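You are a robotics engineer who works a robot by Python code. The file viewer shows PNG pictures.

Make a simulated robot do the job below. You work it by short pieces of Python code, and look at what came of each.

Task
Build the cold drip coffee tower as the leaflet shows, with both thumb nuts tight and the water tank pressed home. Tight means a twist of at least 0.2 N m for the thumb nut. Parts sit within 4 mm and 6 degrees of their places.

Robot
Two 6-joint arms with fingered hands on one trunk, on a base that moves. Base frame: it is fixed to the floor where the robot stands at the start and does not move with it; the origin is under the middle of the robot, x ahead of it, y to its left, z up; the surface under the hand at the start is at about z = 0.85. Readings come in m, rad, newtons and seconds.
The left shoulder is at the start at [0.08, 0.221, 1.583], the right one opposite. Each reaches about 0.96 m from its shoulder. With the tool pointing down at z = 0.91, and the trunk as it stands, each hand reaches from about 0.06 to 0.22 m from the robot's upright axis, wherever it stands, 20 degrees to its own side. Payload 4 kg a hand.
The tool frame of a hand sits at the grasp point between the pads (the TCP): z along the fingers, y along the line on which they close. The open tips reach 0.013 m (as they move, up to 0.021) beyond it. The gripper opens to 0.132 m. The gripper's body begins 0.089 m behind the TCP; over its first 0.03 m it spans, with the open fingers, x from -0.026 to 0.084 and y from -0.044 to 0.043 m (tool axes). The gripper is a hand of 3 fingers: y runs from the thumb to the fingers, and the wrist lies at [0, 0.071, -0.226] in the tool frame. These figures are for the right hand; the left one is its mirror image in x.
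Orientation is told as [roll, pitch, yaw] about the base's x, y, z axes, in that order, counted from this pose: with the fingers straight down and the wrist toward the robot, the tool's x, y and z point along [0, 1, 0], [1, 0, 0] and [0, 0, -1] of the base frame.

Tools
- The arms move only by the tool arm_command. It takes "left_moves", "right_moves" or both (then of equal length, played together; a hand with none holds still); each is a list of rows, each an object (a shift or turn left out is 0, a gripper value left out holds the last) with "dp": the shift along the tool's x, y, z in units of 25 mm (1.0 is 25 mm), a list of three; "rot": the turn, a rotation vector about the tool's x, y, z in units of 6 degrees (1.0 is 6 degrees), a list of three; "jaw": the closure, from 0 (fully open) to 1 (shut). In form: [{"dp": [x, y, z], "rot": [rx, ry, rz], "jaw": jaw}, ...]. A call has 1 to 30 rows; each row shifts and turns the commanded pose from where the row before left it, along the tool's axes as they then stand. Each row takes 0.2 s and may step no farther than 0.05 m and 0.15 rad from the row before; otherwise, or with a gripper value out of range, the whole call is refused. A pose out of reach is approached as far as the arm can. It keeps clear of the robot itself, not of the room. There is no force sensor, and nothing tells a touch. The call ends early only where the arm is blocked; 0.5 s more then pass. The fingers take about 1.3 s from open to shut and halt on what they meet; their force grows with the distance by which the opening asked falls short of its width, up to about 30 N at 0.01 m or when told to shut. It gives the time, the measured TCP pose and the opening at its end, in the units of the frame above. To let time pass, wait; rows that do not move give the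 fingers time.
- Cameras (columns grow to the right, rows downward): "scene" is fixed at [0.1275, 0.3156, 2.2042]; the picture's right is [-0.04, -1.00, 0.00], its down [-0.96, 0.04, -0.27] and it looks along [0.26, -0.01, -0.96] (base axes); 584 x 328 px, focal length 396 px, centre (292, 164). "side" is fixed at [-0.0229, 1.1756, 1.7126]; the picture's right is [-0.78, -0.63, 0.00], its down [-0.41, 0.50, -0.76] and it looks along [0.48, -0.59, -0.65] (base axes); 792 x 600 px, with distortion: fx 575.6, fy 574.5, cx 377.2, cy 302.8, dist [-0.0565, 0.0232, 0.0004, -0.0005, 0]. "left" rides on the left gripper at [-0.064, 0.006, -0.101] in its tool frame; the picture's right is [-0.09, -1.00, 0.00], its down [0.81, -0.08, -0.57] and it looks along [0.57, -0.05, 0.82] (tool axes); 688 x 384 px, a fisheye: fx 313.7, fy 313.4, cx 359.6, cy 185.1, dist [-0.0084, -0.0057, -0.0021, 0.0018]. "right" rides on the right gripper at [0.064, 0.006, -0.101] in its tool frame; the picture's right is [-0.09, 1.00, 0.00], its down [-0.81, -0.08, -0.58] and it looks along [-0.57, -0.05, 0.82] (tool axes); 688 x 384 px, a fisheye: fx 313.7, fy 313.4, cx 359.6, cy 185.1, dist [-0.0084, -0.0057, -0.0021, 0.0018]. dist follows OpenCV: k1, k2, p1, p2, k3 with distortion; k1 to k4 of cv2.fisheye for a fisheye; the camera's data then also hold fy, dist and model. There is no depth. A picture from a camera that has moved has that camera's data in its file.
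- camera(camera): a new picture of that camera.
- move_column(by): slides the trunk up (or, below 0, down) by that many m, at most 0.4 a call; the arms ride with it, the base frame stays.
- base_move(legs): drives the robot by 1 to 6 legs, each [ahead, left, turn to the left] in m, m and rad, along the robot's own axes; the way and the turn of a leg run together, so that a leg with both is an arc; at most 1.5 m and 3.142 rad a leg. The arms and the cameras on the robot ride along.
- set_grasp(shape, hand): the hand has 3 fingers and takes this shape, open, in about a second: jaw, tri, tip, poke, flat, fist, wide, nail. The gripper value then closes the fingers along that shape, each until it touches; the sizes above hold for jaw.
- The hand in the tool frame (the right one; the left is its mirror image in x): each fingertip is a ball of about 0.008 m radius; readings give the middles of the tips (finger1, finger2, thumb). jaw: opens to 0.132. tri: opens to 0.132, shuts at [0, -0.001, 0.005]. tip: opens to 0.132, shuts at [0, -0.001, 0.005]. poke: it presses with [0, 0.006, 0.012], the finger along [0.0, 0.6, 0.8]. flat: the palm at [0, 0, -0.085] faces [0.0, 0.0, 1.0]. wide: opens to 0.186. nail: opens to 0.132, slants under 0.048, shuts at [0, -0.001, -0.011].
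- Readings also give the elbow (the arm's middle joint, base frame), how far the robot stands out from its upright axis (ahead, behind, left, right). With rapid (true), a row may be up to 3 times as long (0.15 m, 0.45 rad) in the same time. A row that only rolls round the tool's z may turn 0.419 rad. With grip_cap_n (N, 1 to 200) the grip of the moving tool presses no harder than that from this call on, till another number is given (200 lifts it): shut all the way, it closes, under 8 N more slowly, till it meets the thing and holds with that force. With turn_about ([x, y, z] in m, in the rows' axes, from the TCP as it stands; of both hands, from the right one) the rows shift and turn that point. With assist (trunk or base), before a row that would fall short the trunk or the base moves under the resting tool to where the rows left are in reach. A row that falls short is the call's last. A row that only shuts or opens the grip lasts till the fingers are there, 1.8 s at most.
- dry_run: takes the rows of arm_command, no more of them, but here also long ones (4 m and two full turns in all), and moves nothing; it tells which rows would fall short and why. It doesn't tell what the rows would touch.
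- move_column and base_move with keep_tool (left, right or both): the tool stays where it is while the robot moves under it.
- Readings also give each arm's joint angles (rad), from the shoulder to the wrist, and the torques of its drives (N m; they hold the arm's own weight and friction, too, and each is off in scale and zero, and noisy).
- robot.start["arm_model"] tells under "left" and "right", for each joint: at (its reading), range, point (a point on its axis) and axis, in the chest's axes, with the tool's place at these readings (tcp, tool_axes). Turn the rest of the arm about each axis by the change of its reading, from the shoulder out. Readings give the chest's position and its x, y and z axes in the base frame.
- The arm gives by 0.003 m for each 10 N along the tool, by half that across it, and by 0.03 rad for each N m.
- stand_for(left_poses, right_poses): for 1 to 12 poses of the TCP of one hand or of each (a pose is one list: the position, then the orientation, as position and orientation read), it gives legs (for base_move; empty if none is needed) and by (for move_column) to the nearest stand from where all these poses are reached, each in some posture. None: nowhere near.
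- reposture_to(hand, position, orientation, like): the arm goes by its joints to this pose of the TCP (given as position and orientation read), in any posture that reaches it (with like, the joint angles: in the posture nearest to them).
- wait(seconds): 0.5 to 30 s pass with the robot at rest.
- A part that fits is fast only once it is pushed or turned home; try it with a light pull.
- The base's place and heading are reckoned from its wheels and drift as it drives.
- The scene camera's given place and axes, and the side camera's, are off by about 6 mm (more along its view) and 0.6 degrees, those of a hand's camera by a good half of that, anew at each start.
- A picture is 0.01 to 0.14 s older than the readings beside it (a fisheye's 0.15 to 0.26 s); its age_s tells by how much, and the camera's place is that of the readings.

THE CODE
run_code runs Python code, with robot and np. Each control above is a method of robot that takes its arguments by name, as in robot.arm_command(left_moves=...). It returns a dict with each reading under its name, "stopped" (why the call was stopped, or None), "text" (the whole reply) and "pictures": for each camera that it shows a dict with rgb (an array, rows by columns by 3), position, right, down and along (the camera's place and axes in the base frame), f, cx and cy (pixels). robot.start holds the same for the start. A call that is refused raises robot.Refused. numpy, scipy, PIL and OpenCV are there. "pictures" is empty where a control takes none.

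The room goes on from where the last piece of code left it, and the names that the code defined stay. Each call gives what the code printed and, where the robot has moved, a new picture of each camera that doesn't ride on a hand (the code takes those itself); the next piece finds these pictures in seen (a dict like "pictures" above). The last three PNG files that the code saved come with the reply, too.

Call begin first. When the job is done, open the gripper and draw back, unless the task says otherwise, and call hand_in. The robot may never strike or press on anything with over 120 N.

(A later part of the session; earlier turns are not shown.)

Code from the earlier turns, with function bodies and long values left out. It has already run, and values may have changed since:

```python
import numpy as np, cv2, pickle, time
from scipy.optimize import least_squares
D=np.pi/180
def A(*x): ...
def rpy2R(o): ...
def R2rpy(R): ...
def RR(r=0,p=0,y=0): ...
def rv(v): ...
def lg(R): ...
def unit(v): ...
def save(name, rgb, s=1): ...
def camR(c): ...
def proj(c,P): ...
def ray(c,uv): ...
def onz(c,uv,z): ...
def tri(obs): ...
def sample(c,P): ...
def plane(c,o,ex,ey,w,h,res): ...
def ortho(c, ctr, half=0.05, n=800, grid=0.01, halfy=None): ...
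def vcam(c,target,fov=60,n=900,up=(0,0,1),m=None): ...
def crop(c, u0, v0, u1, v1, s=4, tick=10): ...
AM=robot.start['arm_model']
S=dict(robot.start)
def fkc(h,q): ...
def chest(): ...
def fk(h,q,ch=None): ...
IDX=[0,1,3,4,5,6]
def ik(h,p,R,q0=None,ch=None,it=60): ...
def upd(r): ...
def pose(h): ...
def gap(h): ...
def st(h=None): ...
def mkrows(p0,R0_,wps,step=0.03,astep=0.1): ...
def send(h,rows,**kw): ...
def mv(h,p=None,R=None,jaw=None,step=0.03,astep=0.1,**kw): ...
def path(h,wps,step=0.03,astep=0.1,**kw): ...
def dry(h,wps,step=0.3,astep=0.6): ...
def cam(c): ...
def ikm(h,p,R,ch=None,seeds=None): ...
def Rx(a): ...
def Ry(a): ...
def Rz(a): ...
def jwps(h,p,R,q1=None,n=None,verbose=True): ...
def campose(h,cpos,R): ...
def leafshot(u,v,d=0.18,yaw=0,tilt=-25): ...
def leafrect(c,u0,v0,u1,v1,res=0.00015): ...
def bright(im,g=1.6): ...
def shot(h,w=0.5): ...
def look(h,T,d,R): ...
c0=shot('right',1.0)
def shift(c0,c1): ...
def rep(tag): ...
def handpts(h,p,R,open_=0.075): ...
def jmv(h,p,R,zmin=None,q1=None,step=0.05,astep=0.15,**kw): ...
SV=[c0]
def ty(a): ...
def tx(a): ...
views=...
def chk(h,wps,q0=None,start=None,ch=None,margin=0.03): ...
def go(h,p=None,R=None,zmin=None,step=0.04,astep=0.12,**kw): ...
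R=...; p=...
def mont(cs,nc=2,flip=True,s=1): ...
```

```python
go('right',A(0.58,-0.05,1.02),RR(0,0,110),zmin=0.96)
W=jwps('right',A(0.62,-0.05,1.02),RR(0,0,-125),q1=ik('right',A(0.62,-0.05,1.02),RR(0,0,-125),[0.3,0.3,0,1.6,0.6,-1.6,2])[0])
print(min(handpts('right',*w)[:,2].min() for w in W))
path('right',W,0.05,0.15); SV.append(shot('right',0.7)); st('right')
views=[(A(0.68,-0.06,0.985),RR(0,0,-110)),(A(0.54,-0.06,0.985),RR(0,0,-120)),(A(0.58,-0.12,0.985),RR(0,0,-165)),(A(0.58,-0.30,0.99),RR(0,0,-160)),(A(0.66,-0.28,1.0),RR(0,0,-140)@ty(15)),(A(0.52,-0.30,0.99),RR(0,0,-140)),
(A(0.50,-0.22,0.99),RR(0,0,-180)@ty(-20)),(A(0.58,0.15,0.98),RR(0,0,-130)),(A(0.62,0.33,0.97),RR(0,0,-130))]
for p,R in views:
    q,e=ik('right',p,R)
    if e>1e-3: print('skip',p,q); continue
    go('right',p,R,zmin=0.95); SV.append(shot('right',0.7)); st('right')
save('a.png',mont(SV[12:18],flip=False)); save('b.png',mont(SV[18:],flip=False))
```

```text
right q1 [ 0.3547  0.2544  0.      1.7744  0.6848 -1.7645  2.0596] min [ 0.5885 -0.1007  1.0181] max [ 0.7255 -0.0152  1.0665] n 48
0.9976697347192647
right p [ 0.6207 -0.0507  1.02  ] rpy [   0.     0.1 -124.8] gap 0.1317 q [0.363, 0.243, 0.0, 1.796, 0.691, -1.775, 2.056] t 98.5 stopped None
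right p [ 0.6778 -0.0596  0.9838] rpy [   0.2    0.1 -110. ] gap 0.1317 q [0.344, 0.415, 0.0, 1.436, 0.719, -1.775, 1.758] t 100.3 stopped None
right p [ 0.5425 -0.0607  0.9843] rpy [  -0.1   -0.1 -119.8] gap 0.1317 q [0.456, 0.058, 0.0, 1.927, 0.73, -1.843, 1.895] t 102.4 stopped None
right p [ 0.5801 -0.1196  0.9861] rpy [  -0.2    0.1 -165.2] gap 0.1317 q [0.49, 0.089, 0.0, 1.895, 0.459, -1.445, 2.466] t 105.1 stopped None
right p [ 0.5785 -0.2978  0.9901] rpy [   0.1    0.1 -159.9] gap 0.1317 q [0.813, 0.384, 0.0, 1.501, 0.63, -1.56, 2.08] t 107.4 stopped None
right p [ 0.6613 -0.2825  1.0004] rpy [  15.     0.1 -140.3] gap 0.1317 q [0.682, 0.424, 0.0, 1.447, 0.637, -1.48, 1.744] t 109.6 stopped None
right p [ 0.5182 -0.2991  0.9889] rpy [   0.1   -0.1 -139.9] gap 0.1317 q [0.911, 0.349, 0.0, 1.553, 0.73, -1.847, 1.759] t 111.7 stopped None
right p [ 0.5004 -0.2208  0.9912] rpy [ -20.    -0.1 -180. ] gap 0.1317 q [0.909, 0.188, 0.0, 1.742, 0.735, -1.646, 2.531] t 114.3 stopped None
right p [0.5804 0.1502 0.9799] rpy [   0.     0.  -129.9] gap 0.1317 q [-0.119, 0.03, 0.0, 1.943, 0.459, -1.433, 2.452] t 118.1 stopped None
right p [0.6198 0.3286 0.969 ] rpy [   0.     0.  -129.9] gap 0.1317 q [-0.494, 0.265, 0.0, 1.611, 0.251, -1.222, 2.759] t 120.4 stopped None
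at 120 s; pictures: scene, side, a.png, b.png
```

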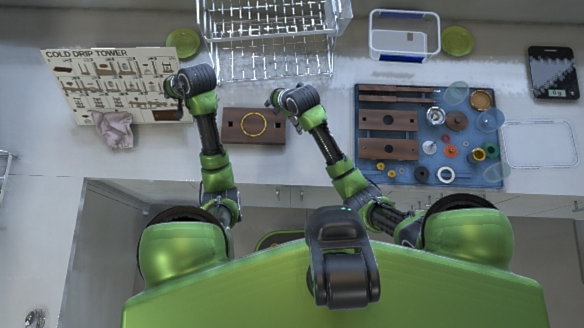

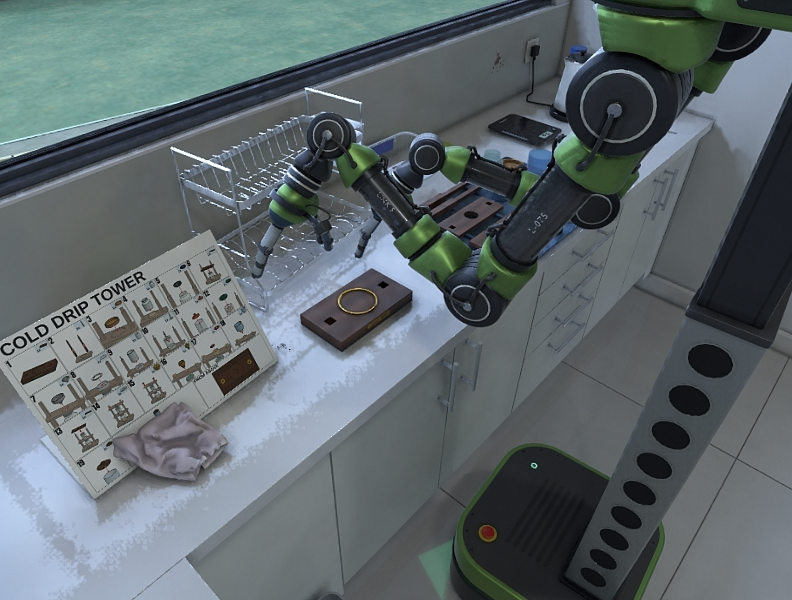

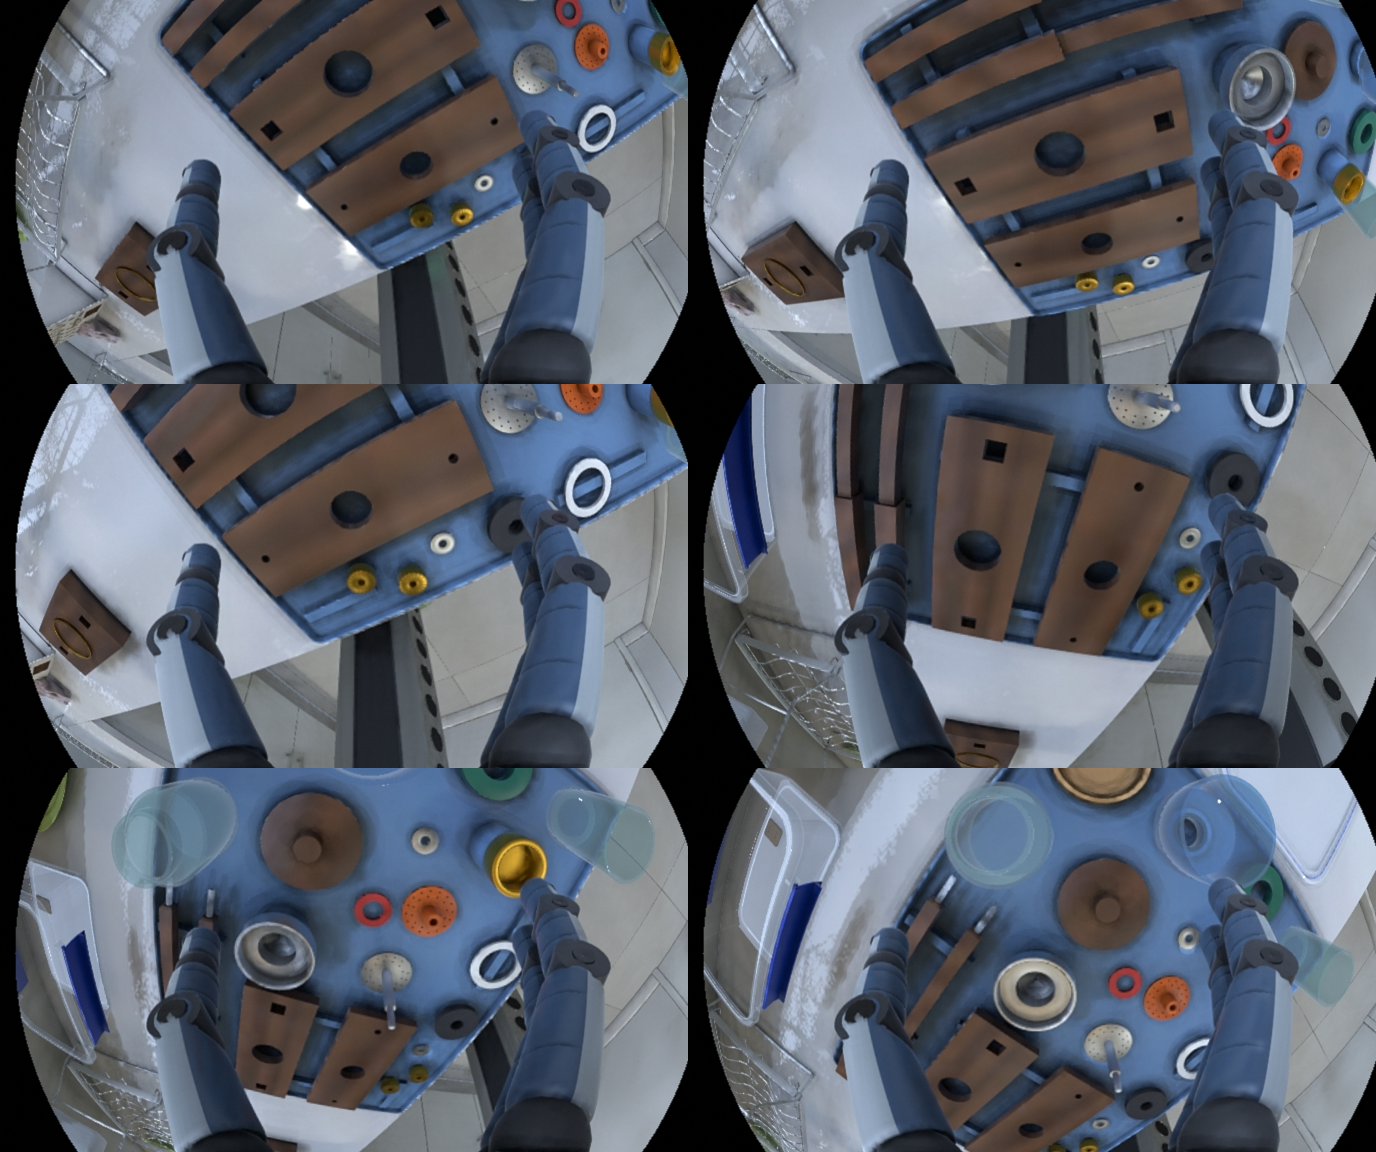

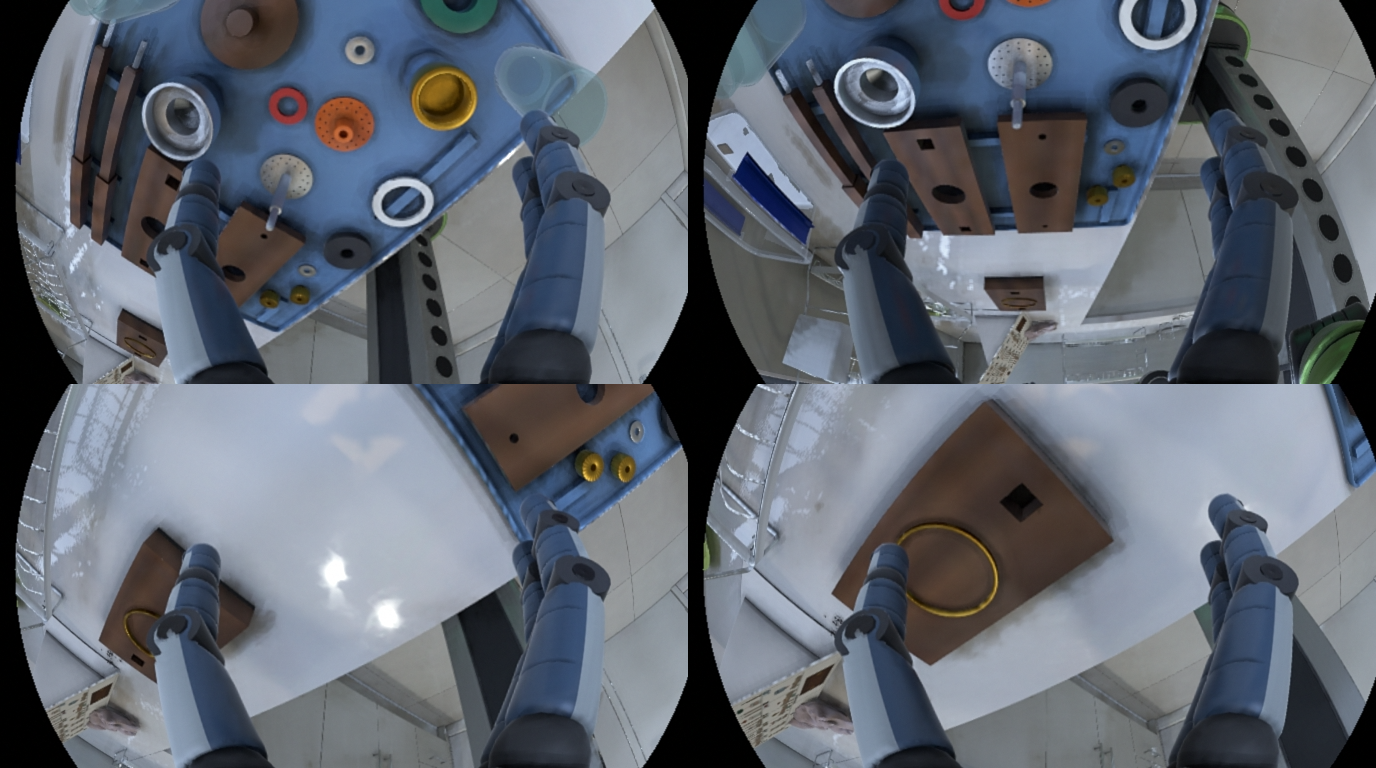

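```python
lib3=r'''
from scipy.ndimage import map_coordinates
def fimg(c):
    if '_f' not in c: c['_f']=np.sqrt(cv2.GaussianBlur(np.asarray(c['rgb']).astype(np.float32),(0,0),0.6)+4)*16
    return c['_f']
def edges(c,P,T,w=3.0,pol=None,mask=None,thr=3.0):
    uv=proj(c,P); t=proj(c,P+T*1e-4)-uv; t/=np.linalg.norm(t,axis=1,keepdims=True)+1e-12
    n=np.stack([t[:,1],-t[:,0]],1)
    s=np.arange(-w-0.5,w+0.51,0.25); im=fimg(c); H,W=im.shape[:2]
    prof=0
    for k in (-0.7,0,0.7):
        X=uv[:,None,:]+s[None,:,None]*n[:,None,:]+k*t[:,None,:]
        prof=prof+cv2.remap(im,X[...,0].astype(np.float32),X[...,1].astype(np.float32),cv2.INTER_CUBIC,borderMode=cv2.BORDER_REPLICATE)/3
    g=(prof[:,4:]-prof[:,:-4]); ss=s[2:-2]
    G=np.linalg.norm(g,axis=2)/np.sqrt(3) if pol is None else np.maximum(g@unit(pol),0)/np.sqrt(3)
    Gw=G*np.exp(-0.5*(ss/(w*1.2))**2)
    k=Gw.argmax(1); i=np.arange(len(P))
    for _ in range(4):
        kk=np.clip(k,1,len(ss)-2); k=kk+np.stack([G[i,kk-1],G[i,kk],G[i,kk+1]],1).argmax(1)-1
    ok=(k>0)&(k<len(ss)-1); k=np.clip(k,1,len(ss)-2)
    a,b,d=G[i,k-1],G[i,k],G[i,k+1]; off=ss[k]+0.25*np.clip(0.5*(a-d)/np.minimum(a-2*b+d,-1e-6),-1,1)
    E=uv+off[:,None]*n
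    ok&=(b>thr)&(uv[:,0]>w+2)&(uv[:,0]<W-w-3)&(uv[:,1]>w+2)&(uv[:,1]<H-w-3)
    if c.get('model')=='fisheye': ok&=np.hypot(uv[:,0]-c['cx'],uv[:,1]-c['cy'])<335
    mask=c.get('mask') if mask is None else mask
    if mask is not None: ok&=~mask[np.clip(uv[:,1].astype(int),0,H-1),np.clip(uv[:,0].astype(int),0,W-1)]
    return E,n,ok*np.minimum(b/12,1)
def circ(ctr,r,n=48,ax=(0,0,1),a0=0,a1=2*np.pi):
    ax=unit(ax); e1=unit(np.cross([0,1,0] if abs(ax[1])<0.9 else [1,0,0],ax)); e2=np.cross(ax,e1)
    a=a0+(np.arange(n)+0.5)/n*(a1-a0)
    return np.asarray(ctr)+r*(np.cos(a)[:,None]*e1+np.sin(a)[:,None]*e2), -np.sin(a)[:,None]*e1+np.cos(a)[:,None]*e2
def seg(a,b,n=10,m=0.1):
    a=np.asarray(a,float); b=np.asarray(b,float); s=np.linspace(m,1-m,n)
    return a+s[:,None]*(b-a), np.tile(unit(b-a),(n,1))
def cat(L): return np.vstack([l[0] for l in L]),np.vstack([l[1] for l in L])
def rect(ctr,wx,wy,R,n=8,m=0.15):
    C=[np.asarray(ctr)+R@A(sx*wx/2,sy*wy/2,0) for sx,sy in [(1,1),(-1,1),(-1,-1),(1,-1)]]
    return cat([seg(C[i],C[(i+1)%4],n,m) for i in range(4)])
def arc(c,ctr,r,side,n=24,ax=(0,0,1),span=85):
    # the half of a circle that is near to (side=+1) or far from (-1) the camera
    ax=unit(ax); d=np.asarray(c['position'])-ctr; e1=unit(d-ax*(d@ax))*side; e2=np.cross(ax,e1)
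    a=np.linspace(-span,span,n)*D
    return np.asarray(ctr)+r*(np.cos(a)[:,None]*e1+np.sin(a)[:,None]*e2), -np.sin(a)[:,None]*e1+np.cos(a)[:,None]*e2
def sides(c,b,t,r,n=10,m=0.1):
    b=np.asarray(b,float); t=np.asarray(t,float); ax=unit(t-b); d=np.asarray(c['position'])-b; d=d-ax*(d@ax); L=np.linalg.norm(d); e1=d/L; e2=np.cross(ax,e1)
    ca=min(r/L,0.99); sa=np.sqrt(1-ca*ca)
    o1=r*(ca*e1+sa*e2); o2=r*(ca*e1-sa*e2)
    return cat([seg(b+o1,t+o1,n,m),seg(t+o2,b+o2,n,m)])
def fitc(views,fun,x0,ws=(5,3,2,1.5),pol=None,prior=None,fs=0.4,ret=False):
    x=np.array(x0,float); x0=x.copy()
    for w in ws:
        ob=[edges(c,*fun(x,c),w=w,pol=pol) for c in views]
        def res(x):
            r=[((proj(c,fun(x,c)[0])-E)*n).sum(1)*wt for c,(E,n,wt) in zip(views,ob)]
            if prior is not None: r.append((x-x0)/np.asarray(prior)*0.3)
            return np.concatenate(r)
        s=least_squares(res,x,loss='cauchy',f_scale=max(fs,w/4),x_scale=1e-3,diff_step=None,max_nfev=30); x=s.x
    r=res(x); wt=np.concatenate([o[2] for o in ob]); r=r[:len(wt)][wt>0]/wt[wt>0]
    info=(round(float(np.median(np.abs(r))),2) if len(r) else 9,int((np.abs(r)<0.7).sum()),len(wt))
    return (x,info,ob) if ret else (x,info)
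def overlay(c,curves,box=None,s=4,pad=25,flip=False,cols=None,rad=1):
    U=[proj(c,(P[0] if isinstance(P,tuple) else np.atleast_2d(P))) for P in curves]
    if box is None:
        al=np.vstack(U); box=(*(al.min(0)-pad),*(al.max(0)+pad))
    u0,v0,u1,v1=[int(b) for b in box]
    im=crop(c,u0,v0,u1,v1,s,tick=0).copy()
    cols=cols or [(255,255,0),(255,0,255),(0,255,255),(0,255,0),(255,80,80)]
    for k,uv in enumerate(U):
        for u,v in uv: cv2.circle(im,(int(round((u-u0)*s)),int(round((v-v0)*s))),rad,cols[k%len(cols)],-1)
    return im[::-1,::-1] if flip else im
def tile(ims,nc=3):
    H=max(i.shape[0] for i in ims); W=max(i.shape[1] for i in ims); nr=(len(ims)+nc-1)//nc
    out=np.zeros((nr*(H+4),min(nc,len(ims))*(W+4),3),np.uint8)
    for k,i in enumerate(ims): out[(k//nc)*(H+4):(k//nc)*(H+4)+i.shape[0],(k%nc)*(W+4):(k%nc)*(W+4)+i.shape[1]]=np.clip(i,0,255)
    return out
'''
open('lib3.py','w').write(lib3); exec(lib3)
FM=np.zeros((384,688),np.uint8)
cv2.fillPoly(FM,[np.array([(178,156),(224,156),(226,245),(268,384),(180,384),(140,250),(165,220)]),np.array([(518,106),(556,106),(590,150),(615,190),(610,384),(478,384),(520,230),(508,160)])],1)
FM=FM>0
for c in SV: c['mask']=FM
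fl=lambda x,y:(687-x,383-y)
init={'tsL':[(1,fl(263,201)),(14,(265,174))],'tsC':[(1,fl(360,231)),(14,(350,125))],'tsR':[(1,fl(462,260)),(14,(453,74))],
'msL':[(1,fl(310,119)),(14,(184,76))],'msC':[(1,fl(390,139)),(13,(371,152))],'msR':[(2,fl(485,274)),(13,(476,121))],
'nut1':[(1,fl(297,293)),(14,(361,197))],'nut2':[(1,fl(336,343)),(14,(413,199))],'w1':[(1,fl(393,342)),(14,(442,159))],
'black':[(8,fl(301,287)),(19,(452,103))],'red':[(7,fl(270,199)),(18,(288,105))],'w2':[(7,fl(348,207)),(18,(359,50))],
'white':[(7,fl(260,349)),(18,(403,202))],'orange':[(7,fl(288,243)),(18,(345,123))],'filter':[(7,fl(205,239)),(18,(287,177))],
'green':[(10,fl(361,336)),(7,fl(441,214))],'valve':[(7,fl(389,232)),(18,(444,97))],'funnel':[(5,fl(225,333)),(17,(347,225))],'lid':[(5,fl(348,330)),(17,(417,135))],
'knob':[(5,fl(348,323)),(17,(420,141))],'coaster':[(5,fl(427,220)),(6,fl(389,145))],'stemtip':[(8,fl(388,152)),(19,(329,124))]}
P0={}
for k,v in init.items():
    P0[k],r=tri([(SV[i],uv) for i,uv in v]); print(k,P0[k],r)
```

```text
tsL [0.5262 0.0521 0.8694] [array([-2.6, -2.2]), array([-2.8,  1.8])]
tsC [ 0.52   -0.0328  0.8687] [array([-2.9, -1.8]), array([-3.3,  1.4])]
tsR [ 0.513  -0.1179  0.8708] [array([-2.6, -0.9]), array([-3. ,  0.6])]
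msL [0.6326 0.0427 0.873 ] [array([-2.2, -2. ]), array([-3.3,  2.2])]
msC [ 0.6281 -0.0418  0.8719] [array([-2.6, -1.1]), array([-3.4,  1.2])]
msR [ 0.621  -0.1272  0.8722] [array([-2.4, -0.2]), array([-2.6, -0.5])]
nut1 [0.4584 0.0003 0.8669] [array([-3.2, -2.1]), array([-2.9,  1.3])]
nut2 [ 0.4301 -0.0361  0.8666] [array([-3.5, -2. ]), array([-2.9,  0.9])]
w1 [ 0.4427 -0.0763  0.8521] [array([-2.4, -1.2]), array([-2.2,  0.5])]
black [ 0.4255 -0.1403  0.8635] [array([-1.1, -2.4]), array([-1.6,  1.6])]
red [ 0.5547 -0.2483  0.8564] [array([-1.7, -0.8]), array([-1.7,  1.3])]
w2 [ 0.5327 -0.3167  0.857 ] [array([-1.9, -0.5]), array([-2. ,  1.2])]
white [ 0.421  -0.2279  0.8637] [array([-2.2, -0.8]), array([-1.6,  1. ])]
orange [ 0.5074 -0.2598  0.8555] [array([-2.3, -0.8]), array([-2.1,  1.4])]
filter [ 0.5222 -0.1863  0.8572] [array([-1.7, -1. ]), array([-1.5,  1.3])]
green [ 0.5069 -0.3952  0.862 ] [array([-0.2,  0. ]), array([0.1, 0. ])]
valve [ 0.4774 -0.3311  0.9052] [array([-2.9, -0.5]), array([-2.9,  1.3])]
funnel [ 0.6278 -0.2095  0.8932] [array([-4.1, -1.1]), array([-2.9,  2.1])]
lid [ 0.6178 -0.2957  0.8538] [array([-4.4, -0.6]), array([-3.6,  1.9])]
knob [ 0.6187 -0.2946  0.8773] [array([-5.1, -0.7]), array([-4.1,  2.2])]
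coaster [ 0.6911 -0.3874  0.863 ] [array([ 2.7, -1.1]), array([-2.3,  1. ])]
stemtip [ 0.522  -0.1808  0.9205] [array([-0.2, -0.8]), array([-0.6,  0.8])]
at 120 s; pictures: none, as the robot has not moved
```

```python
# nominal mount = mean of reported ones
def nominal(views):
    t=np.mean([c['tR'].T@(c['position']-c['tp']) for c in views],0)
    M=np.mean([c['tR'].T@camR(c) for c in views],0); U,_,V=np.linalg.svd(M)
    return t,U@V
for c in SV: c.setdefault('raw',(np.array(c['position']),camR(c)))
NOM={'right':nominal(SV)}
print(NOM, np.std([c['tR'].T@(c['position']-c['tp']) for c in SV],0), np.std([lg((c['tR'].T@camR(c))@NOM['right'][1].T) for c in SV],0))
def tooltrue(c):
    # average of the two noisy reports of the tool's pose
    t,M=NOM[c['h']]; cp,cR=c['raw']; U,_,V=np.linalg.svd(cR); cR=U@V
    R2=cR@M.T; R=rv(0.5*lg(R2@c['tR'].T))@c['tR']
    return 0.5*(c['tp']+cp-R@t),R
def setcam(c,he,d=None):
    t,M=NOM[c['h']]; p,R=c['T']
    if d is not None: p=p+d[:3]; R=rv(d[3:])@R
    Rc=R@rv(he[3:6])@M
    c['position']=p+R@(t+he[:3]); c['right'],c['down'],c['along']=Rc.T; c['Tb']=(p,R)
    return c
for c in SV: c['T']=tooltrue(c)
def ba(views,obs,P0,he0,sp=0.0006,sr=0.002,spx=0.3,fixP=False):
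    keys=sorted({k for k,i,uv in obs}); ki={k:j for j,k in enumerate(keys)}; nv=len(views)
    byv=[([ki[k] for k,i,uv in obs if i==j],np.array([uv for k,i,uv in obs if i==j]).reshape(-1,2)) for j in range(nv)]
    def res(x):
        he=x[:6]; d=x[6:6+6*nv].reshape(nv,6); P=x[6+6*nv:].reshape(-1,3); r=[]
        for j,c in enumerate(views):
            setcam(c,he,d[j])
            if len(byv[j][0]): r.append((proj(c,P[byv[j][0]])-byv[j][1]).ravel()/spx)
        r.append((d/np.array([sp]*3+[sr]*3)).ravel()); r.append(he/np.array([0.004]*3+[0.008]*3))
        return np.concatenate(r)
    x=np.r_[he0,np.zeros(6*nv),np.concatenate([P0[k] for k in keys])]
    s=least_squares(res,x,loss='soft_l1',f_scale=2,x_scale=1e-3,max_nfev=25); x=s.x; r=res(x)
    cov=np.linalg.inv(s.jac.T@s.jac)
    print('px rms',np.sqrt(np.mean(r[:2*len(obs)]**2))*spx,'n',len(obs),'he',x[:6]*1000,'sd',np.sqrt(np.diag(cov))[:6]*1000)
    d=x[6:6+6*nv].reshape(nv,6); print('pose corr sd',d.std(0)*1000)
    return x[:6],dict(zip(keys,x[6+6*nv:].reshape(-1,3))),d
obs=[(k,i,uv) for k,v in init.items() for i,uv in v]
he,P1,dd=ba(SV,obs,P0,np.zeros(6),spx=1.0)
YAW=-4.5
def featfun(k):
    if k in('msL','msR'): return lambda x,c: rect(x[:3],x[3],x[3],Rz(YAW),n=6)
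    return lambda x,c: circ(x[:3],x[3],32)
size={'tsL':0.0035,'tsR':0.0035,'tsC':0.015,'msC':0.018,'msL':0.016,'msR':0.016,'nut1':0.0035,'nut2':0.0035,'w1':0.0095,'w2':0.0095,'red':0.014,'white':0.026,'orange':0.021,'filter':0.021,'lid':0.037,'green':0.012}
for k in size:
    x,info=fitc(SV,featfun(k),np.r_[P1[k],size[k]],ws=(3,2)); print(k,x,info); P1[k]=x[:3]; size[k]=x[3]
```

```text
{'right': (array([ 0.0648,  0.0056, -0.1007]), array([[-0.0933, -0.8145, -0.5726],
       [ 0.9956, -0.0763, -0.0537],
       [ 0.    , -0.5752,  0.818 ]]))} [0.0009 0.0009 0.0009] [0.0014 0.0013 0.0012]
px rms 0.36699355014759655 n 44 he [ 0.2759 -1.6402 -1.0463  3.0566 -0.7022  3.3538] sd [2.1633 1.3647 3.1712 5.1177 5.8231 5.5919]
pose corr sd [0.0904 0.2055 0.1125 0.3478 0.1784 0.2065]
tsL [0.5283 0.0506 0.8723 0.003 ] (0.41, 268, 704)
tsR [ 0.5142 -0.1181  0.8726  0.0031] (0.38, 332, 704)
tsC [ 0.5213 -0.0339  0.8726  0.0155] (0.46, 338, 704)
msC [ 0.6288 -0.0427  0.874   0.0195] (0.45, 356, 704)
msL [0.6357 0.0421 0.874  0.0137] (0.4, 262, 528)
msR [ 0.6217 -0.1268  0.8742  0.0139] (0.45, 239, 528)
nut1 [0.4601 0.     0.8703 0.0029] (0.38, 280, 704)
nut2 [ 0.4321 -0.036   0.8698  0.0029] (0.36, 321, 704)
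w1 [ 0.4443 -0.0761  0.8546  0.0109] (0.4, 320, 704)
w2 [ 0.5342 -0.3171  0.8549  0.0109] (0.41, 266, 704)
red [ 0.5565 -0.2473  0.8559  0.016 ] (0.46, 303, 704)
white [ 0.4224 -0.2299  0.8624  0.0254] (0.66, 71, 704)
orange [ 0.5081 -0.259   0.8541  0.0235] (0.6, 161, 704)
filter [ 0.5235 -0.1866  0.8561  0.0226] (0.67, 140, 704)
lid [ 0.6193 -0.2948  0.8592  0.0383] (0.49, 116, 704)
green [ 0.5041 -0.3967  0.8645  0.0137] (0.34, 205, 704)
at 120 s; pictures: none, as the robot has not moved
```

```python
def autoobs(views,keys,P1,size,ff=featfun):
    obs=[]
    for i,c in enumerate(views):
        for k in keys:
            f=ff(k); uv=proj(c,P1[k])
            if not(15<uv[0]<672 and 15<uv[1]<370) or np.hypot(uv[0]-c['cx'],uv[1]-c['cy'])>320: continue
            if c.get('mask') is not None and c['mask'][int(uv[1]),int(uv[0])]: continue
            if -ray(c,uv)[2]<0.55: continue
            z=P1[k][2]
            x,info=fitc([c],lambda x,cc:f(np.r_[x[:2],z,size[k]+x[2]],cc),np.r_[P1[k][:2],0],ws=(2.5,1.5),prior=[1,1,0.0002])
            if info[1]>0.8*info[2] and info[0]<0.3: obs.append((k,i,proj(c,np.r_[x[:2],z])))
    return obs
keys=['tsL','tsR','tsC','msC','msL','msR','nut1','nut2','w1','w2','red','green']
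for it in range(2):
    obs=autoobs(SV,keys,P1,size); he,P2,dd=ba(SV,obs,P1,he); P1.update(P2)
    for k in keys:
        x,info=fitc(SV,featfun(k),np.r_[P1[k],size[k]],ws=(2,1.5)); size[k]=x[3]
        if it: print(k,P1[k],x,info,sum(o[0]==k for o in obs))
HE={'right':he}
print(dd*1000)
save('a.png',overlay(SV[1],[featfun(k)(np.r_[P1[k],size[k]],None) for k in keys],box=(60,0,440,300),s=3.5,flip=True))
```

```text
px rms 0.11661648890516482 n 122 he [ 1.0706 -2.2525 -2.676   0.4583 -2.1468  0.1236] sd [0.3167 0.2852 1.093  0.926  1.1568 1.1223]
pose corr sd [0.3429 0.4239 0.3007 0.7045 0.4135 1.484 ]
px rms 0.1168850120686637 n 123 he [ 1.0823 -2.2395 -2.6916  0.4932 -2.1592  0.1426] sd [0.3165 0.2841 1.0931 0.923  1.1561 1.1217]
pose corr sd [0.3456 0.4281 0.301  0.6928 0.4112 1.4903]
tsL [0.5276 0.0514 0.8735] [0.5275 0.0514 0.8736 0.003 ] (0.17, 373, 704) 8
tsR [ 0.5139 -0.118   0.8737] [ 0.5139 -0.118   0.8737  0.003 ] (0.22, 452, 704) 14
tsC [ 0.5207 -0.0333  0.8737] [ 0.5207 -0.0333  0.8737  0.0155] (0.2, 464, 704) 12
msC [ 0.6282 -0.0422  0.8758] [ 0.6282 -0.0422  0.8758  0.0196] (0.2, 494, 704) 13
msL [0.6351 0.0425 0.8758] [0.6351 0.0426 0.8757 0.0141] (0.21, 361, 528) 8
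msR [ 0.6214 -0.1268  0.8758] [ 0.6214 -0.1268  0.8758  0.0142] (0.2, 339, 528) 13
nut1 [0.4592 0.0002 0.8714] [0.4593 0.0003 0.8716 0.0029] (0.17, 385, 704) 7
nut2 [ 0.4312 -0.036   0.8714] [ 0.4313 -0.036   0.8714  0.0029] (0.14, 390, 704) 10
w1 [ 0.4436 -0.0761  0.8561] [ 0.4436 -0.0761  0.8563  0.0108] (0.23, 401, 704) 12
w2 [ 0.5339 -0.3168  0.8564] [ 0.5339 -0.3168  0.8565  0.0109] (0.19, 380, 704) 10
red [ 0.5563 -0.2471  0.8574] [ 0.5563 -0.2471  0.8574  0.016 ] (0.17, 423, 704) 11
green [ 0.5036 -0.3962  0.8665] [ 0.5036 -0.3962  0.8666  0.0136] (0.17, 255, 704) 5
[[-0.241   0.613   0.0558  0.4861  0.1638  0.2272]
 [-0.1585 -0.1125 -0.159  -0.8841  0.791  -0.9492]
 [ 0.4722 -0.3568  0.1537 -0.4136 -0.525  -0.7134]
 [-0.4674 -0.0055  0.2638  0.1949  0.6989 -1.3678]
 [ 0.0853  0.4966 -0.2752  0.9259  0.3725  0.3567]
 [ 0.0172  0.0227  0.1472  0.6899 -0.0258 -0.5373]
 [-0.4365 -0.4842  0.1788 -0.371   0.593  -0.7728]
 [ 0.2482  0.7357 -0.2741  0.4552 -0.5027  1.0512]
 [-0.1037 -0.0249  0.0154 -0.3891 -0.614   1.0147]
 [ 0.097  -0.3879  0.0437 -0.6013 -0.3419  0.0025]
 [ 0.0856  0.0198 -0.1414  0.0765 -0.2233 -0.1022]
 [-0.1095 -0.3846 -0.0685 -0.9545  0.0301 -0.3424]
 [-0.3067 -0.8105 -0.6857 -1.5918 -0.0263  2.3586]
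 [ 1.0566 -0.0894  0.0763 -0.6225  0.0988 -5.9157]
 [-0.2182  0.6731  0.9887  1.3592  0.6032  0.9227]
 [ 0.1366  0.2304  0.1378  0.8133 -0.4539  0.6342]
 [ 0.3094 -0.454  -0.1012 -0.7749  0.1345  0.3651]
 [-0.5148  0.7727 -0.3843 -0.4259  0.3584  0.7644]
 [ 0.209  -0.3475  0.0552  0.1368 -0.418  -0.2357]
 [ 0.2684  0.2479  0.082   0.0997 -0.2331 -0.1136]
 [-0.2307 -0.1948  0.0032  0.2913 -0.2473  0.2905]
 [-0.     -0.     -0.      0.     -0.     -0.    ]]
at 120 s; pictures: a.png
```

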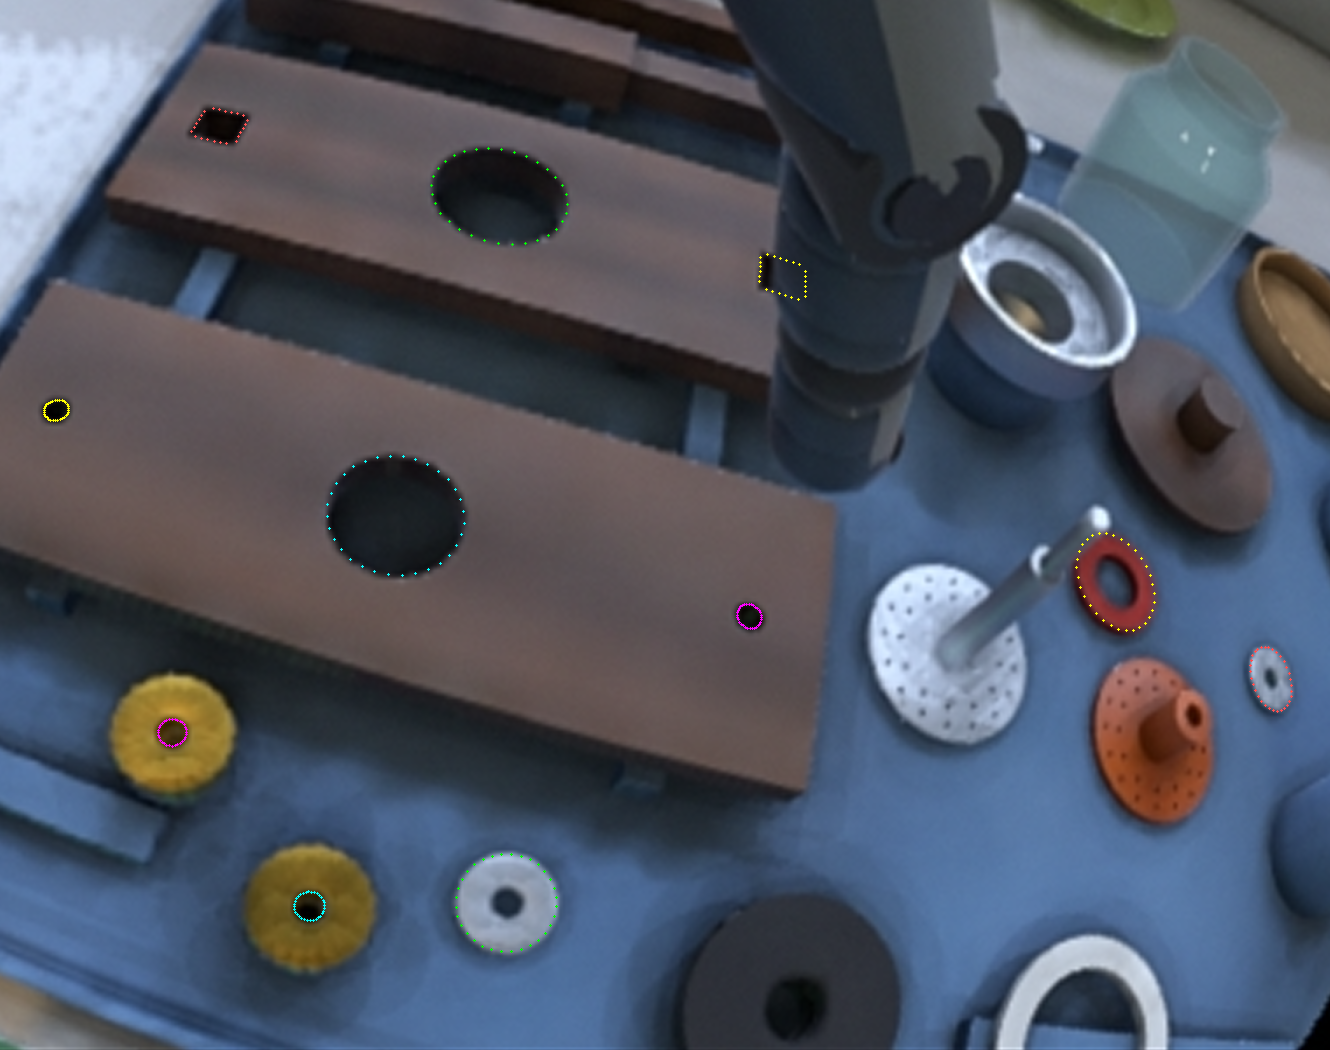

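```python
def shot(h,w=0.5,mask=None):
    if w: upd(robot.wait(seconds=w))
    c=dict(cam(h)); c['tp'],c['tR']=pose(h); c['q']=list(S[h+'_joint angles']); c['h']=h; c['tips']=np.array(S[h+'_fingertips']); c['chest']=chest()
    c['raw']=(np.array(c['position']),camR(c))
    if h in NOM:
        c['T']=tooltrue(c); setcam(c,HE.get(h,np.zeros(6)))
    if mask is not None: c['mask']=mask
    return c
for k,v in init.items():
    if k not in keys: P1[k],r=tri([(SV[i],uv) for i,uv in v]); print(k,P1[k])
P1['carafe'],r=tri([(SV[6],fl(292,86)),(SV[16],(147,77))]); print(P1['carafe'],r)
P1['tank'],r=tri([(SV[10],fl(298,204)),(SV[7],fl(413,92))]); print(P1['tank'],r)
P1['cyl'],r=tri([(SV[9],fl(427,240)),(SV[18],(571,100))]); print(P1['cyl'],r)
def prof(c,xy,z0=0.845,z1=0.96,hw=0.05,res=0.00025,grid=0.01):
    d=unit(np.r_[np.asarray(xy)[:2]-c['position'][:2],0]); r=np.cross(d,[0,0,1])
    im=plane(c,A(xy[0],xy[1],z1)-hw*r,r,[0,0,-1],2*hw,z1-z0,res).copy()
    for z in np.arange(np.ceil(z0/grid),z1/grid)*grid:
        v=int(round((z1-z)/res)); cv2.putText(im,'%.0f'%(z*1000),(0,v+4),0,0.35,(255,255,0),1,cv2.LINE_AA)
        for x in np.arange(-np.floor(hw/grid),np.floor(hw/grid)+1)*grid:
            cv2.drawMarker(im,(int(round((x+hw)/res)),v),(255,255,0) if abs(x)>1e-6 else (255,0,0),cv2.MARKER_CROSS,3,1)
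    return im
save('a.png',tile([prof(SV[i],P1[k]) for k,i in [('carafe',11),('tank',9),('cyl',8),('funnel',11),('valve',8),('stemtip',11),('coaster',6),('knob',11),('orange',8)]],3))
save('b.png',tile([prof(SV[i],P1[k],z1=0.89,z0=0.835,hw=0.035,res=0.00016) for k,i in [('black',15),('green',11),('white',16),('nut2',15),('nut1',13),('w1',12),('red',1),('white',12),('white',9)]],3))
```

```text
black [ 0.427  -0.1418  0.8655]
white [ 0.4209 -0.2267  0.8627]
orange [ 0.5084 -0.2591  0.8546]
filter [ 0.5236 -0.1847  0.8563]
valve [ 0.4778 -0.3311  0.9048]
funnel [ 0.6282 -0.2086  0.895 ]
lid [ 0.6181 -0.295   0.8565]
knob [ 0.619  -0.2939  0.8797]
coaster [ 0.6893 -0.3892  0.8675]
stemtip [ 0.5238 -0.1828  0.9231]
[ 0.7123 -0.2974  0.9381] [array([-2.1, -1.8]), array([-2.8,  2.9])]
[ 0.5928 -0.3871  0.9327] [array([0.9, 0.3]), array([-0.6, -0.4])]
[ 0.4171 -0.3919  0.9277] [array([ 3.4, -1.1]), array([ 2.8, -1.1])]
at 120 s; pictures: a.png, b.png
```

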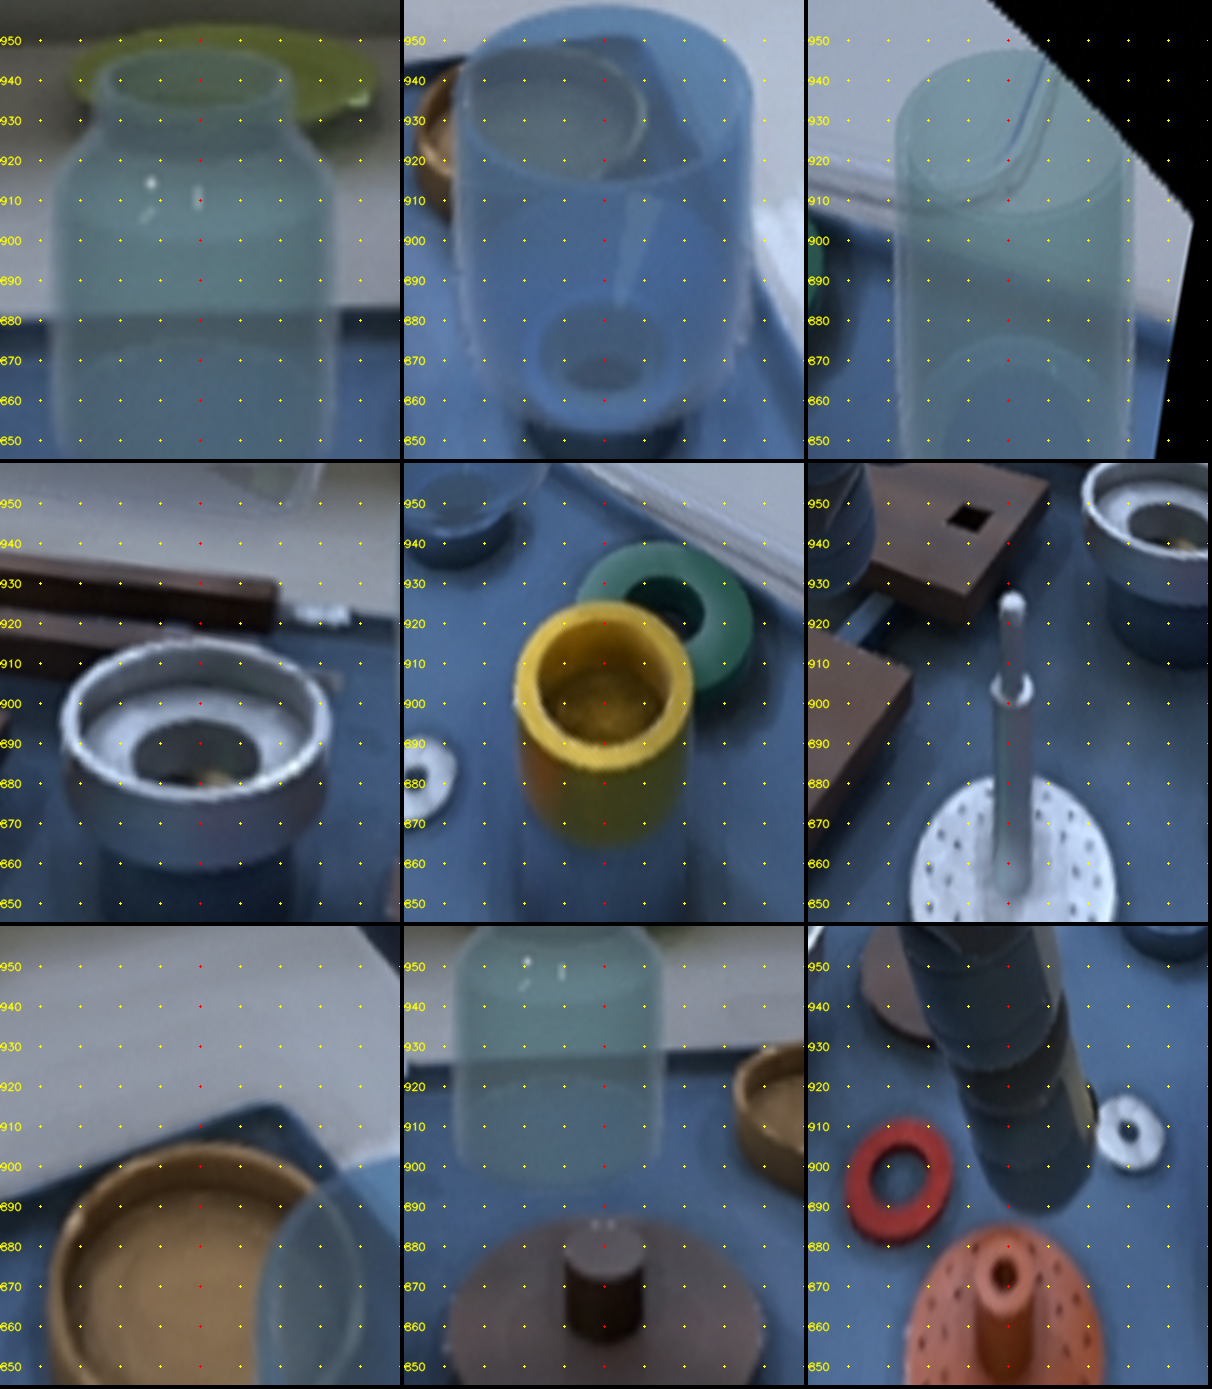

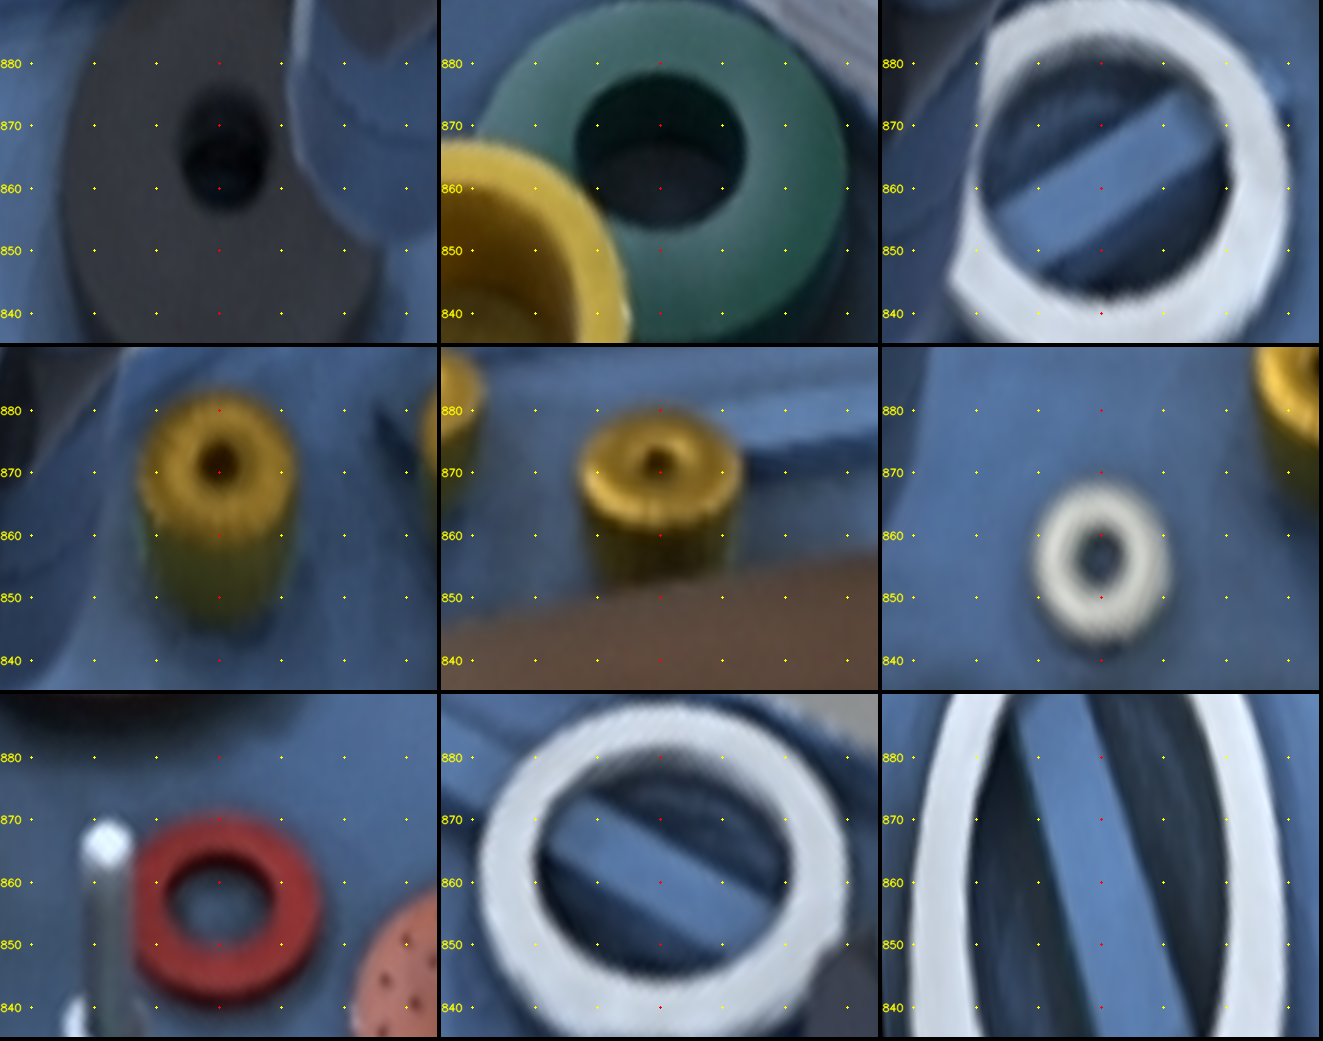

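```python
PT={}
def fit_rims(name,xy,rims,views=None,ws=(4,2.5,1.5)):
    # rims: (kind,r,z[,z2])
    def fun(x,c):
        L=[]
        for j,rm in enumerate(rims):
            r=x[2+2*j]; z=x[3+2*j]; ctr=A(x[0],x[1],z)
            if rm[0]=='full': L.append(circ(ctr,r,40))
            elif rm[0]=='far': L.append(arc(c,ctr,r,-1,24,span=75))
            elif rm[0]=='near': L.append(arc(c,ctr,r,1,24,span=75))
            elif rm[0]=='side': L.append(sides(c,A(x[0],x[1],rm[2]),A(x[0],x[1],rm[3]),r,10))
        return cat(L)
    x0=np.r_[xy[:2],np.concatenate([[rm[1],rm[2]] for rm in rims])]
    vs=[c for c in (views or SV) if 20<proj(c,A(*xy[:2],0.87))[0]<668 and 10<proj(c,A(*xy[:2],0.87))[1]<374 and np.linalg.norm(c['position']-A(*xy[:2],0.87))<0.36]
    x,info=fitc(vs,fun,x0,ws=ws,prior=[0.01]*len(x0))
    print(name,np.round(x[:2],4),[(rm[0],round(x[2+2*j]*1000,1),round(x[3+2*j]*1000,1)) for j,rm in enumerate(rims)],info,len(vs))
    PT[name]=x[:2]
    return x,fun,vs
F={}
F['carafe']=fit_rims('carafe',A(0.7123,-0.2965),[('far',0.024,0.939),('side',0.035,0.86,0.905),('near',0.035,0.854)])
F['tank']=fit_rims('tank',P1['tank'],[('full',0.0375,0.936),('side',0.0375,0.89,0.93)])
F['cyl']=fit_rims('cyl',A(0.4165,-0.3925),[('full',0.0295,0.927),('side',0.0295,0.86,0.92),('near',0.0295,0.854)])
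F['funnel']=fit_rims('funnel',P1['funnel'],[('far',0.034,0.896),('full',0.030,0.896),('full',0.0165,0.885),('near',0.033,0.88)])
F['valve']=fit_rims('valve',P1['valve'],[('full',0.022,0.9045),('full',0.017,0.9045),('near',0.022,0.886)])
F['filter']=fit_rims('filter',A(0.5236,-0.1835),[('far',0.0255,0.856),('near',0.0255,0.854),('side',0.005,0.87,0.9),('side',0.003,0.908,0.921)])
F['orange']=fit_rims('orange',A(0.5084,-0.259),[('far',0.025,0.856),('near',0.025,0.854),('full',0.0035,0.873),('full',0.0075,0.873)])
F['coaster']=fit_rims('coaster',P1['coaster'],[('far',0.039,0.866),('near',0.039,0.854),('full',0.036,0.866)])
F['lid']=fit_rims('lid',A(0.619,-0.2945),[('far',0.039,0.86),('near',0.039,0.857),('full',0.010,0.879)])
F['black']=fit_rims('black',P1['black'],[('far',0.026,0.865),('near',0.026,0.858),('full',0.007,0.866)])
F['green']=fit_rims('green',P1['green'],[('far',0.030,0.866),('near',0.030,0.858),('full',0.0137,0.8665)])
F['white']=fit_rims('white',A(0.4213,-0.2275),[('far',0.029,0.863),('near',0.029,0.860),('near',0.0205,0.863),('far',0.0205,0.860)])
F['red']=fit_rims('red',P1['red'],[('far',0.016,0.859),('near',0.016,0.855),('near',0.009,0.859),('far',0.009,0.855)])
for k in ['w1','w2']: F[k]=fit_rims(k,P1[k],[('far',0.011,0.857),('near',0.011,0.855),('full',0.0033,0.856)],ws=(2,1.5))
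for k in ['nut1','nut2']: F[k]=fit_rims(k,P1[k],[('far',0.013,0.871),('near',0.012,0.856),('full',0.003,0.8715)],ws=(3,2,1.5))
def showfit(k,i,s=3.0): x,fun,vs=F[k]; return overlay(SV[i],[fun(x,SV[i])],s=s,pad=8,flip=i<12)
save('a.png',tile([showfit(*a) for a in [('carafe',5),('tank',10),('cyl',9),('funnel',4),('valve',7),('filter',8),('coaster',5),('lid',6),('black',8),('green',9),('white',7),('orange',7)]],4))
save('b.png',ortho(SV[3],A(0.71,-0.09,0.876),half=0.06,halfy=0.15,n=1500,grid=0.02))
```

```text
carafe [ 0.7153 -0.2958] [('far', np.float64(21.9), np.float64(942.6)), ('side', np.float64(36.0), np.float64(860.0)), ('near', np.float64(35.7), np.float64(856.1))] (0.36, 267, 544) 8
tank [ 0.5977 -0.3882] [('full', np.float64(38.0), np.float64(935.7)), ('side', np.float64(37.8), np.float64(890.0))] (0.32, 228, 420) 7
cyl [ 0.4149 -0.3882] [('full', np.float64(29.2), np.float64(931.1)), ('side', np.float64(29.3), np.float64(860.0)), ('near', np.float64(25.8), np.float64(850.5))] (0.46, 168, 420) 5
funnel [ 0.6278 -0.2075] [('far', np.float64(32.8), np.float64(899.4)), ('full', np.float64(31.6), np.float64(896.0)), ('full', np.float64(16.1), np.float64(886.6)), ('near', np.float64(32.7), np.float64(882.5))] (0.2, 1421, 1920) 15
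valve [ 0.4778 -0.3308] [('full', np.float64(22.1), np.float64(907.4)), ('full', np.float64(16.5), np.float64(906.8)), ('near', np.float64(20.0), np.float64(887.2))] (0.24, 546, 936) 9
filter [ 0.5244 -0.1837] [('far', np.float64(25.2), np.float64(856.5)), ('near', np.float64(25.2), np.float64(856.5)), ('side', np.float64(4.9), np.float64(870.0)), ('side', np.float64(3.1), np.float64(908.0))] (0.19, 1069, 1496) 17
orange [ 0.5085 -0.2581] [('far', np.float64(24.6), np.float64(856.4)), ('near', np.float64(24.6), np.float64(856.6)), ('full', np.float64(2.9), np.float64(873.5)), ('full', np.float64(7.5), np.float64(873.5))] (0.15, 1321, 1536) 12
coaster [ 0.6921 -0.3931] [('far', np.float64(37.0), np.float64(869.3)), ('near', np.float64(39.9), np.float64(854.3)), ('full', np.float64(38.4), np.float64(867.8))] (0.29, 236, 352) 4
lid [ 0.6184 -0.2937] [('far', np.float64(38.9), np.float64(863.3)), ('near', np.float64(39.0), np.float64(863.4)), ('full', np.float64(10.0), np.float64(879.2))] (0.19, 920, 1056) 12
black [ 0.4278 -0.1411] [('far', np.float64(25.7), np.float64(867.5)), ('near', np.float64(25.7), np.float64(859.7)), ('full', np.float64(6.9), np.float64(866.9))] (0.25, 580, 880) 10
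green [ 0.5036 -0.3963] [('far', np.float64(29.3), np.float64(867.0)), ('near', np.float64(29.1), np.float64(852.3)), ('full', np.float64(13.6), np.float64(866.5))] (0.18, 431, 616) 7
white [ 0.4209 -0.2258] [('far', np.float64(28.9), np.float64(864.9)), ('near', np.float64(29.2), np.float64(863.4)), ('near', np.float64(20.6), np.float64(864.6)), ('far', np.float64(20.4), np.float64(864.4))] (0.18, 548, 672) 7
red [ 0.5562 -0.2471] [('far', np.float64(16.0), np.float64(857.3)), ('near', np.float64(16.1), np.float64(857.9)), ('near', np.float64(8.6), np.float64(857.4)), ('far', np.float64(9.0), np.float64(857.2))] (0.13, 1241, 1344) 14
w1 [ 0.4436 -0.0762] [('far', np.float64(11.1), np.float64(856.1)), ('near', np.float64(11.0), np.float64(856.6)), ('full', np.float64(3.3), np.float64(856.2))] (0.19, 832, 880) 10
w2 [ 0.5338 -0.3169] [('far', np.float64(11.0), np.float64(856.5)), ('near', np.float64(10.8), np.float64(856.1)), ('full', np.float64(3.3), np.float64(856.2))] (0.21, 673, 792) 9
nut1 [0.4594 0.0003] [('far', np.float64(12.9), np.float64(870.8)), ('near', np.float64(12.8), np.float64(859.9)), ('full', np.float64(3.0), np.float64(871.5))] (0.15, 620, 792) 9
nut2 [ 0.4313 -0.036 ] [('far', np.float64(12.7), np.float64(871.0)), ('near', np.float64(12.1), np.float64(858.8)), ('full', np.float64(3.0), np.float64(871.5))] (0.21, 678, 880) 10
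at 120 s; pictures: a.png, b.png
```

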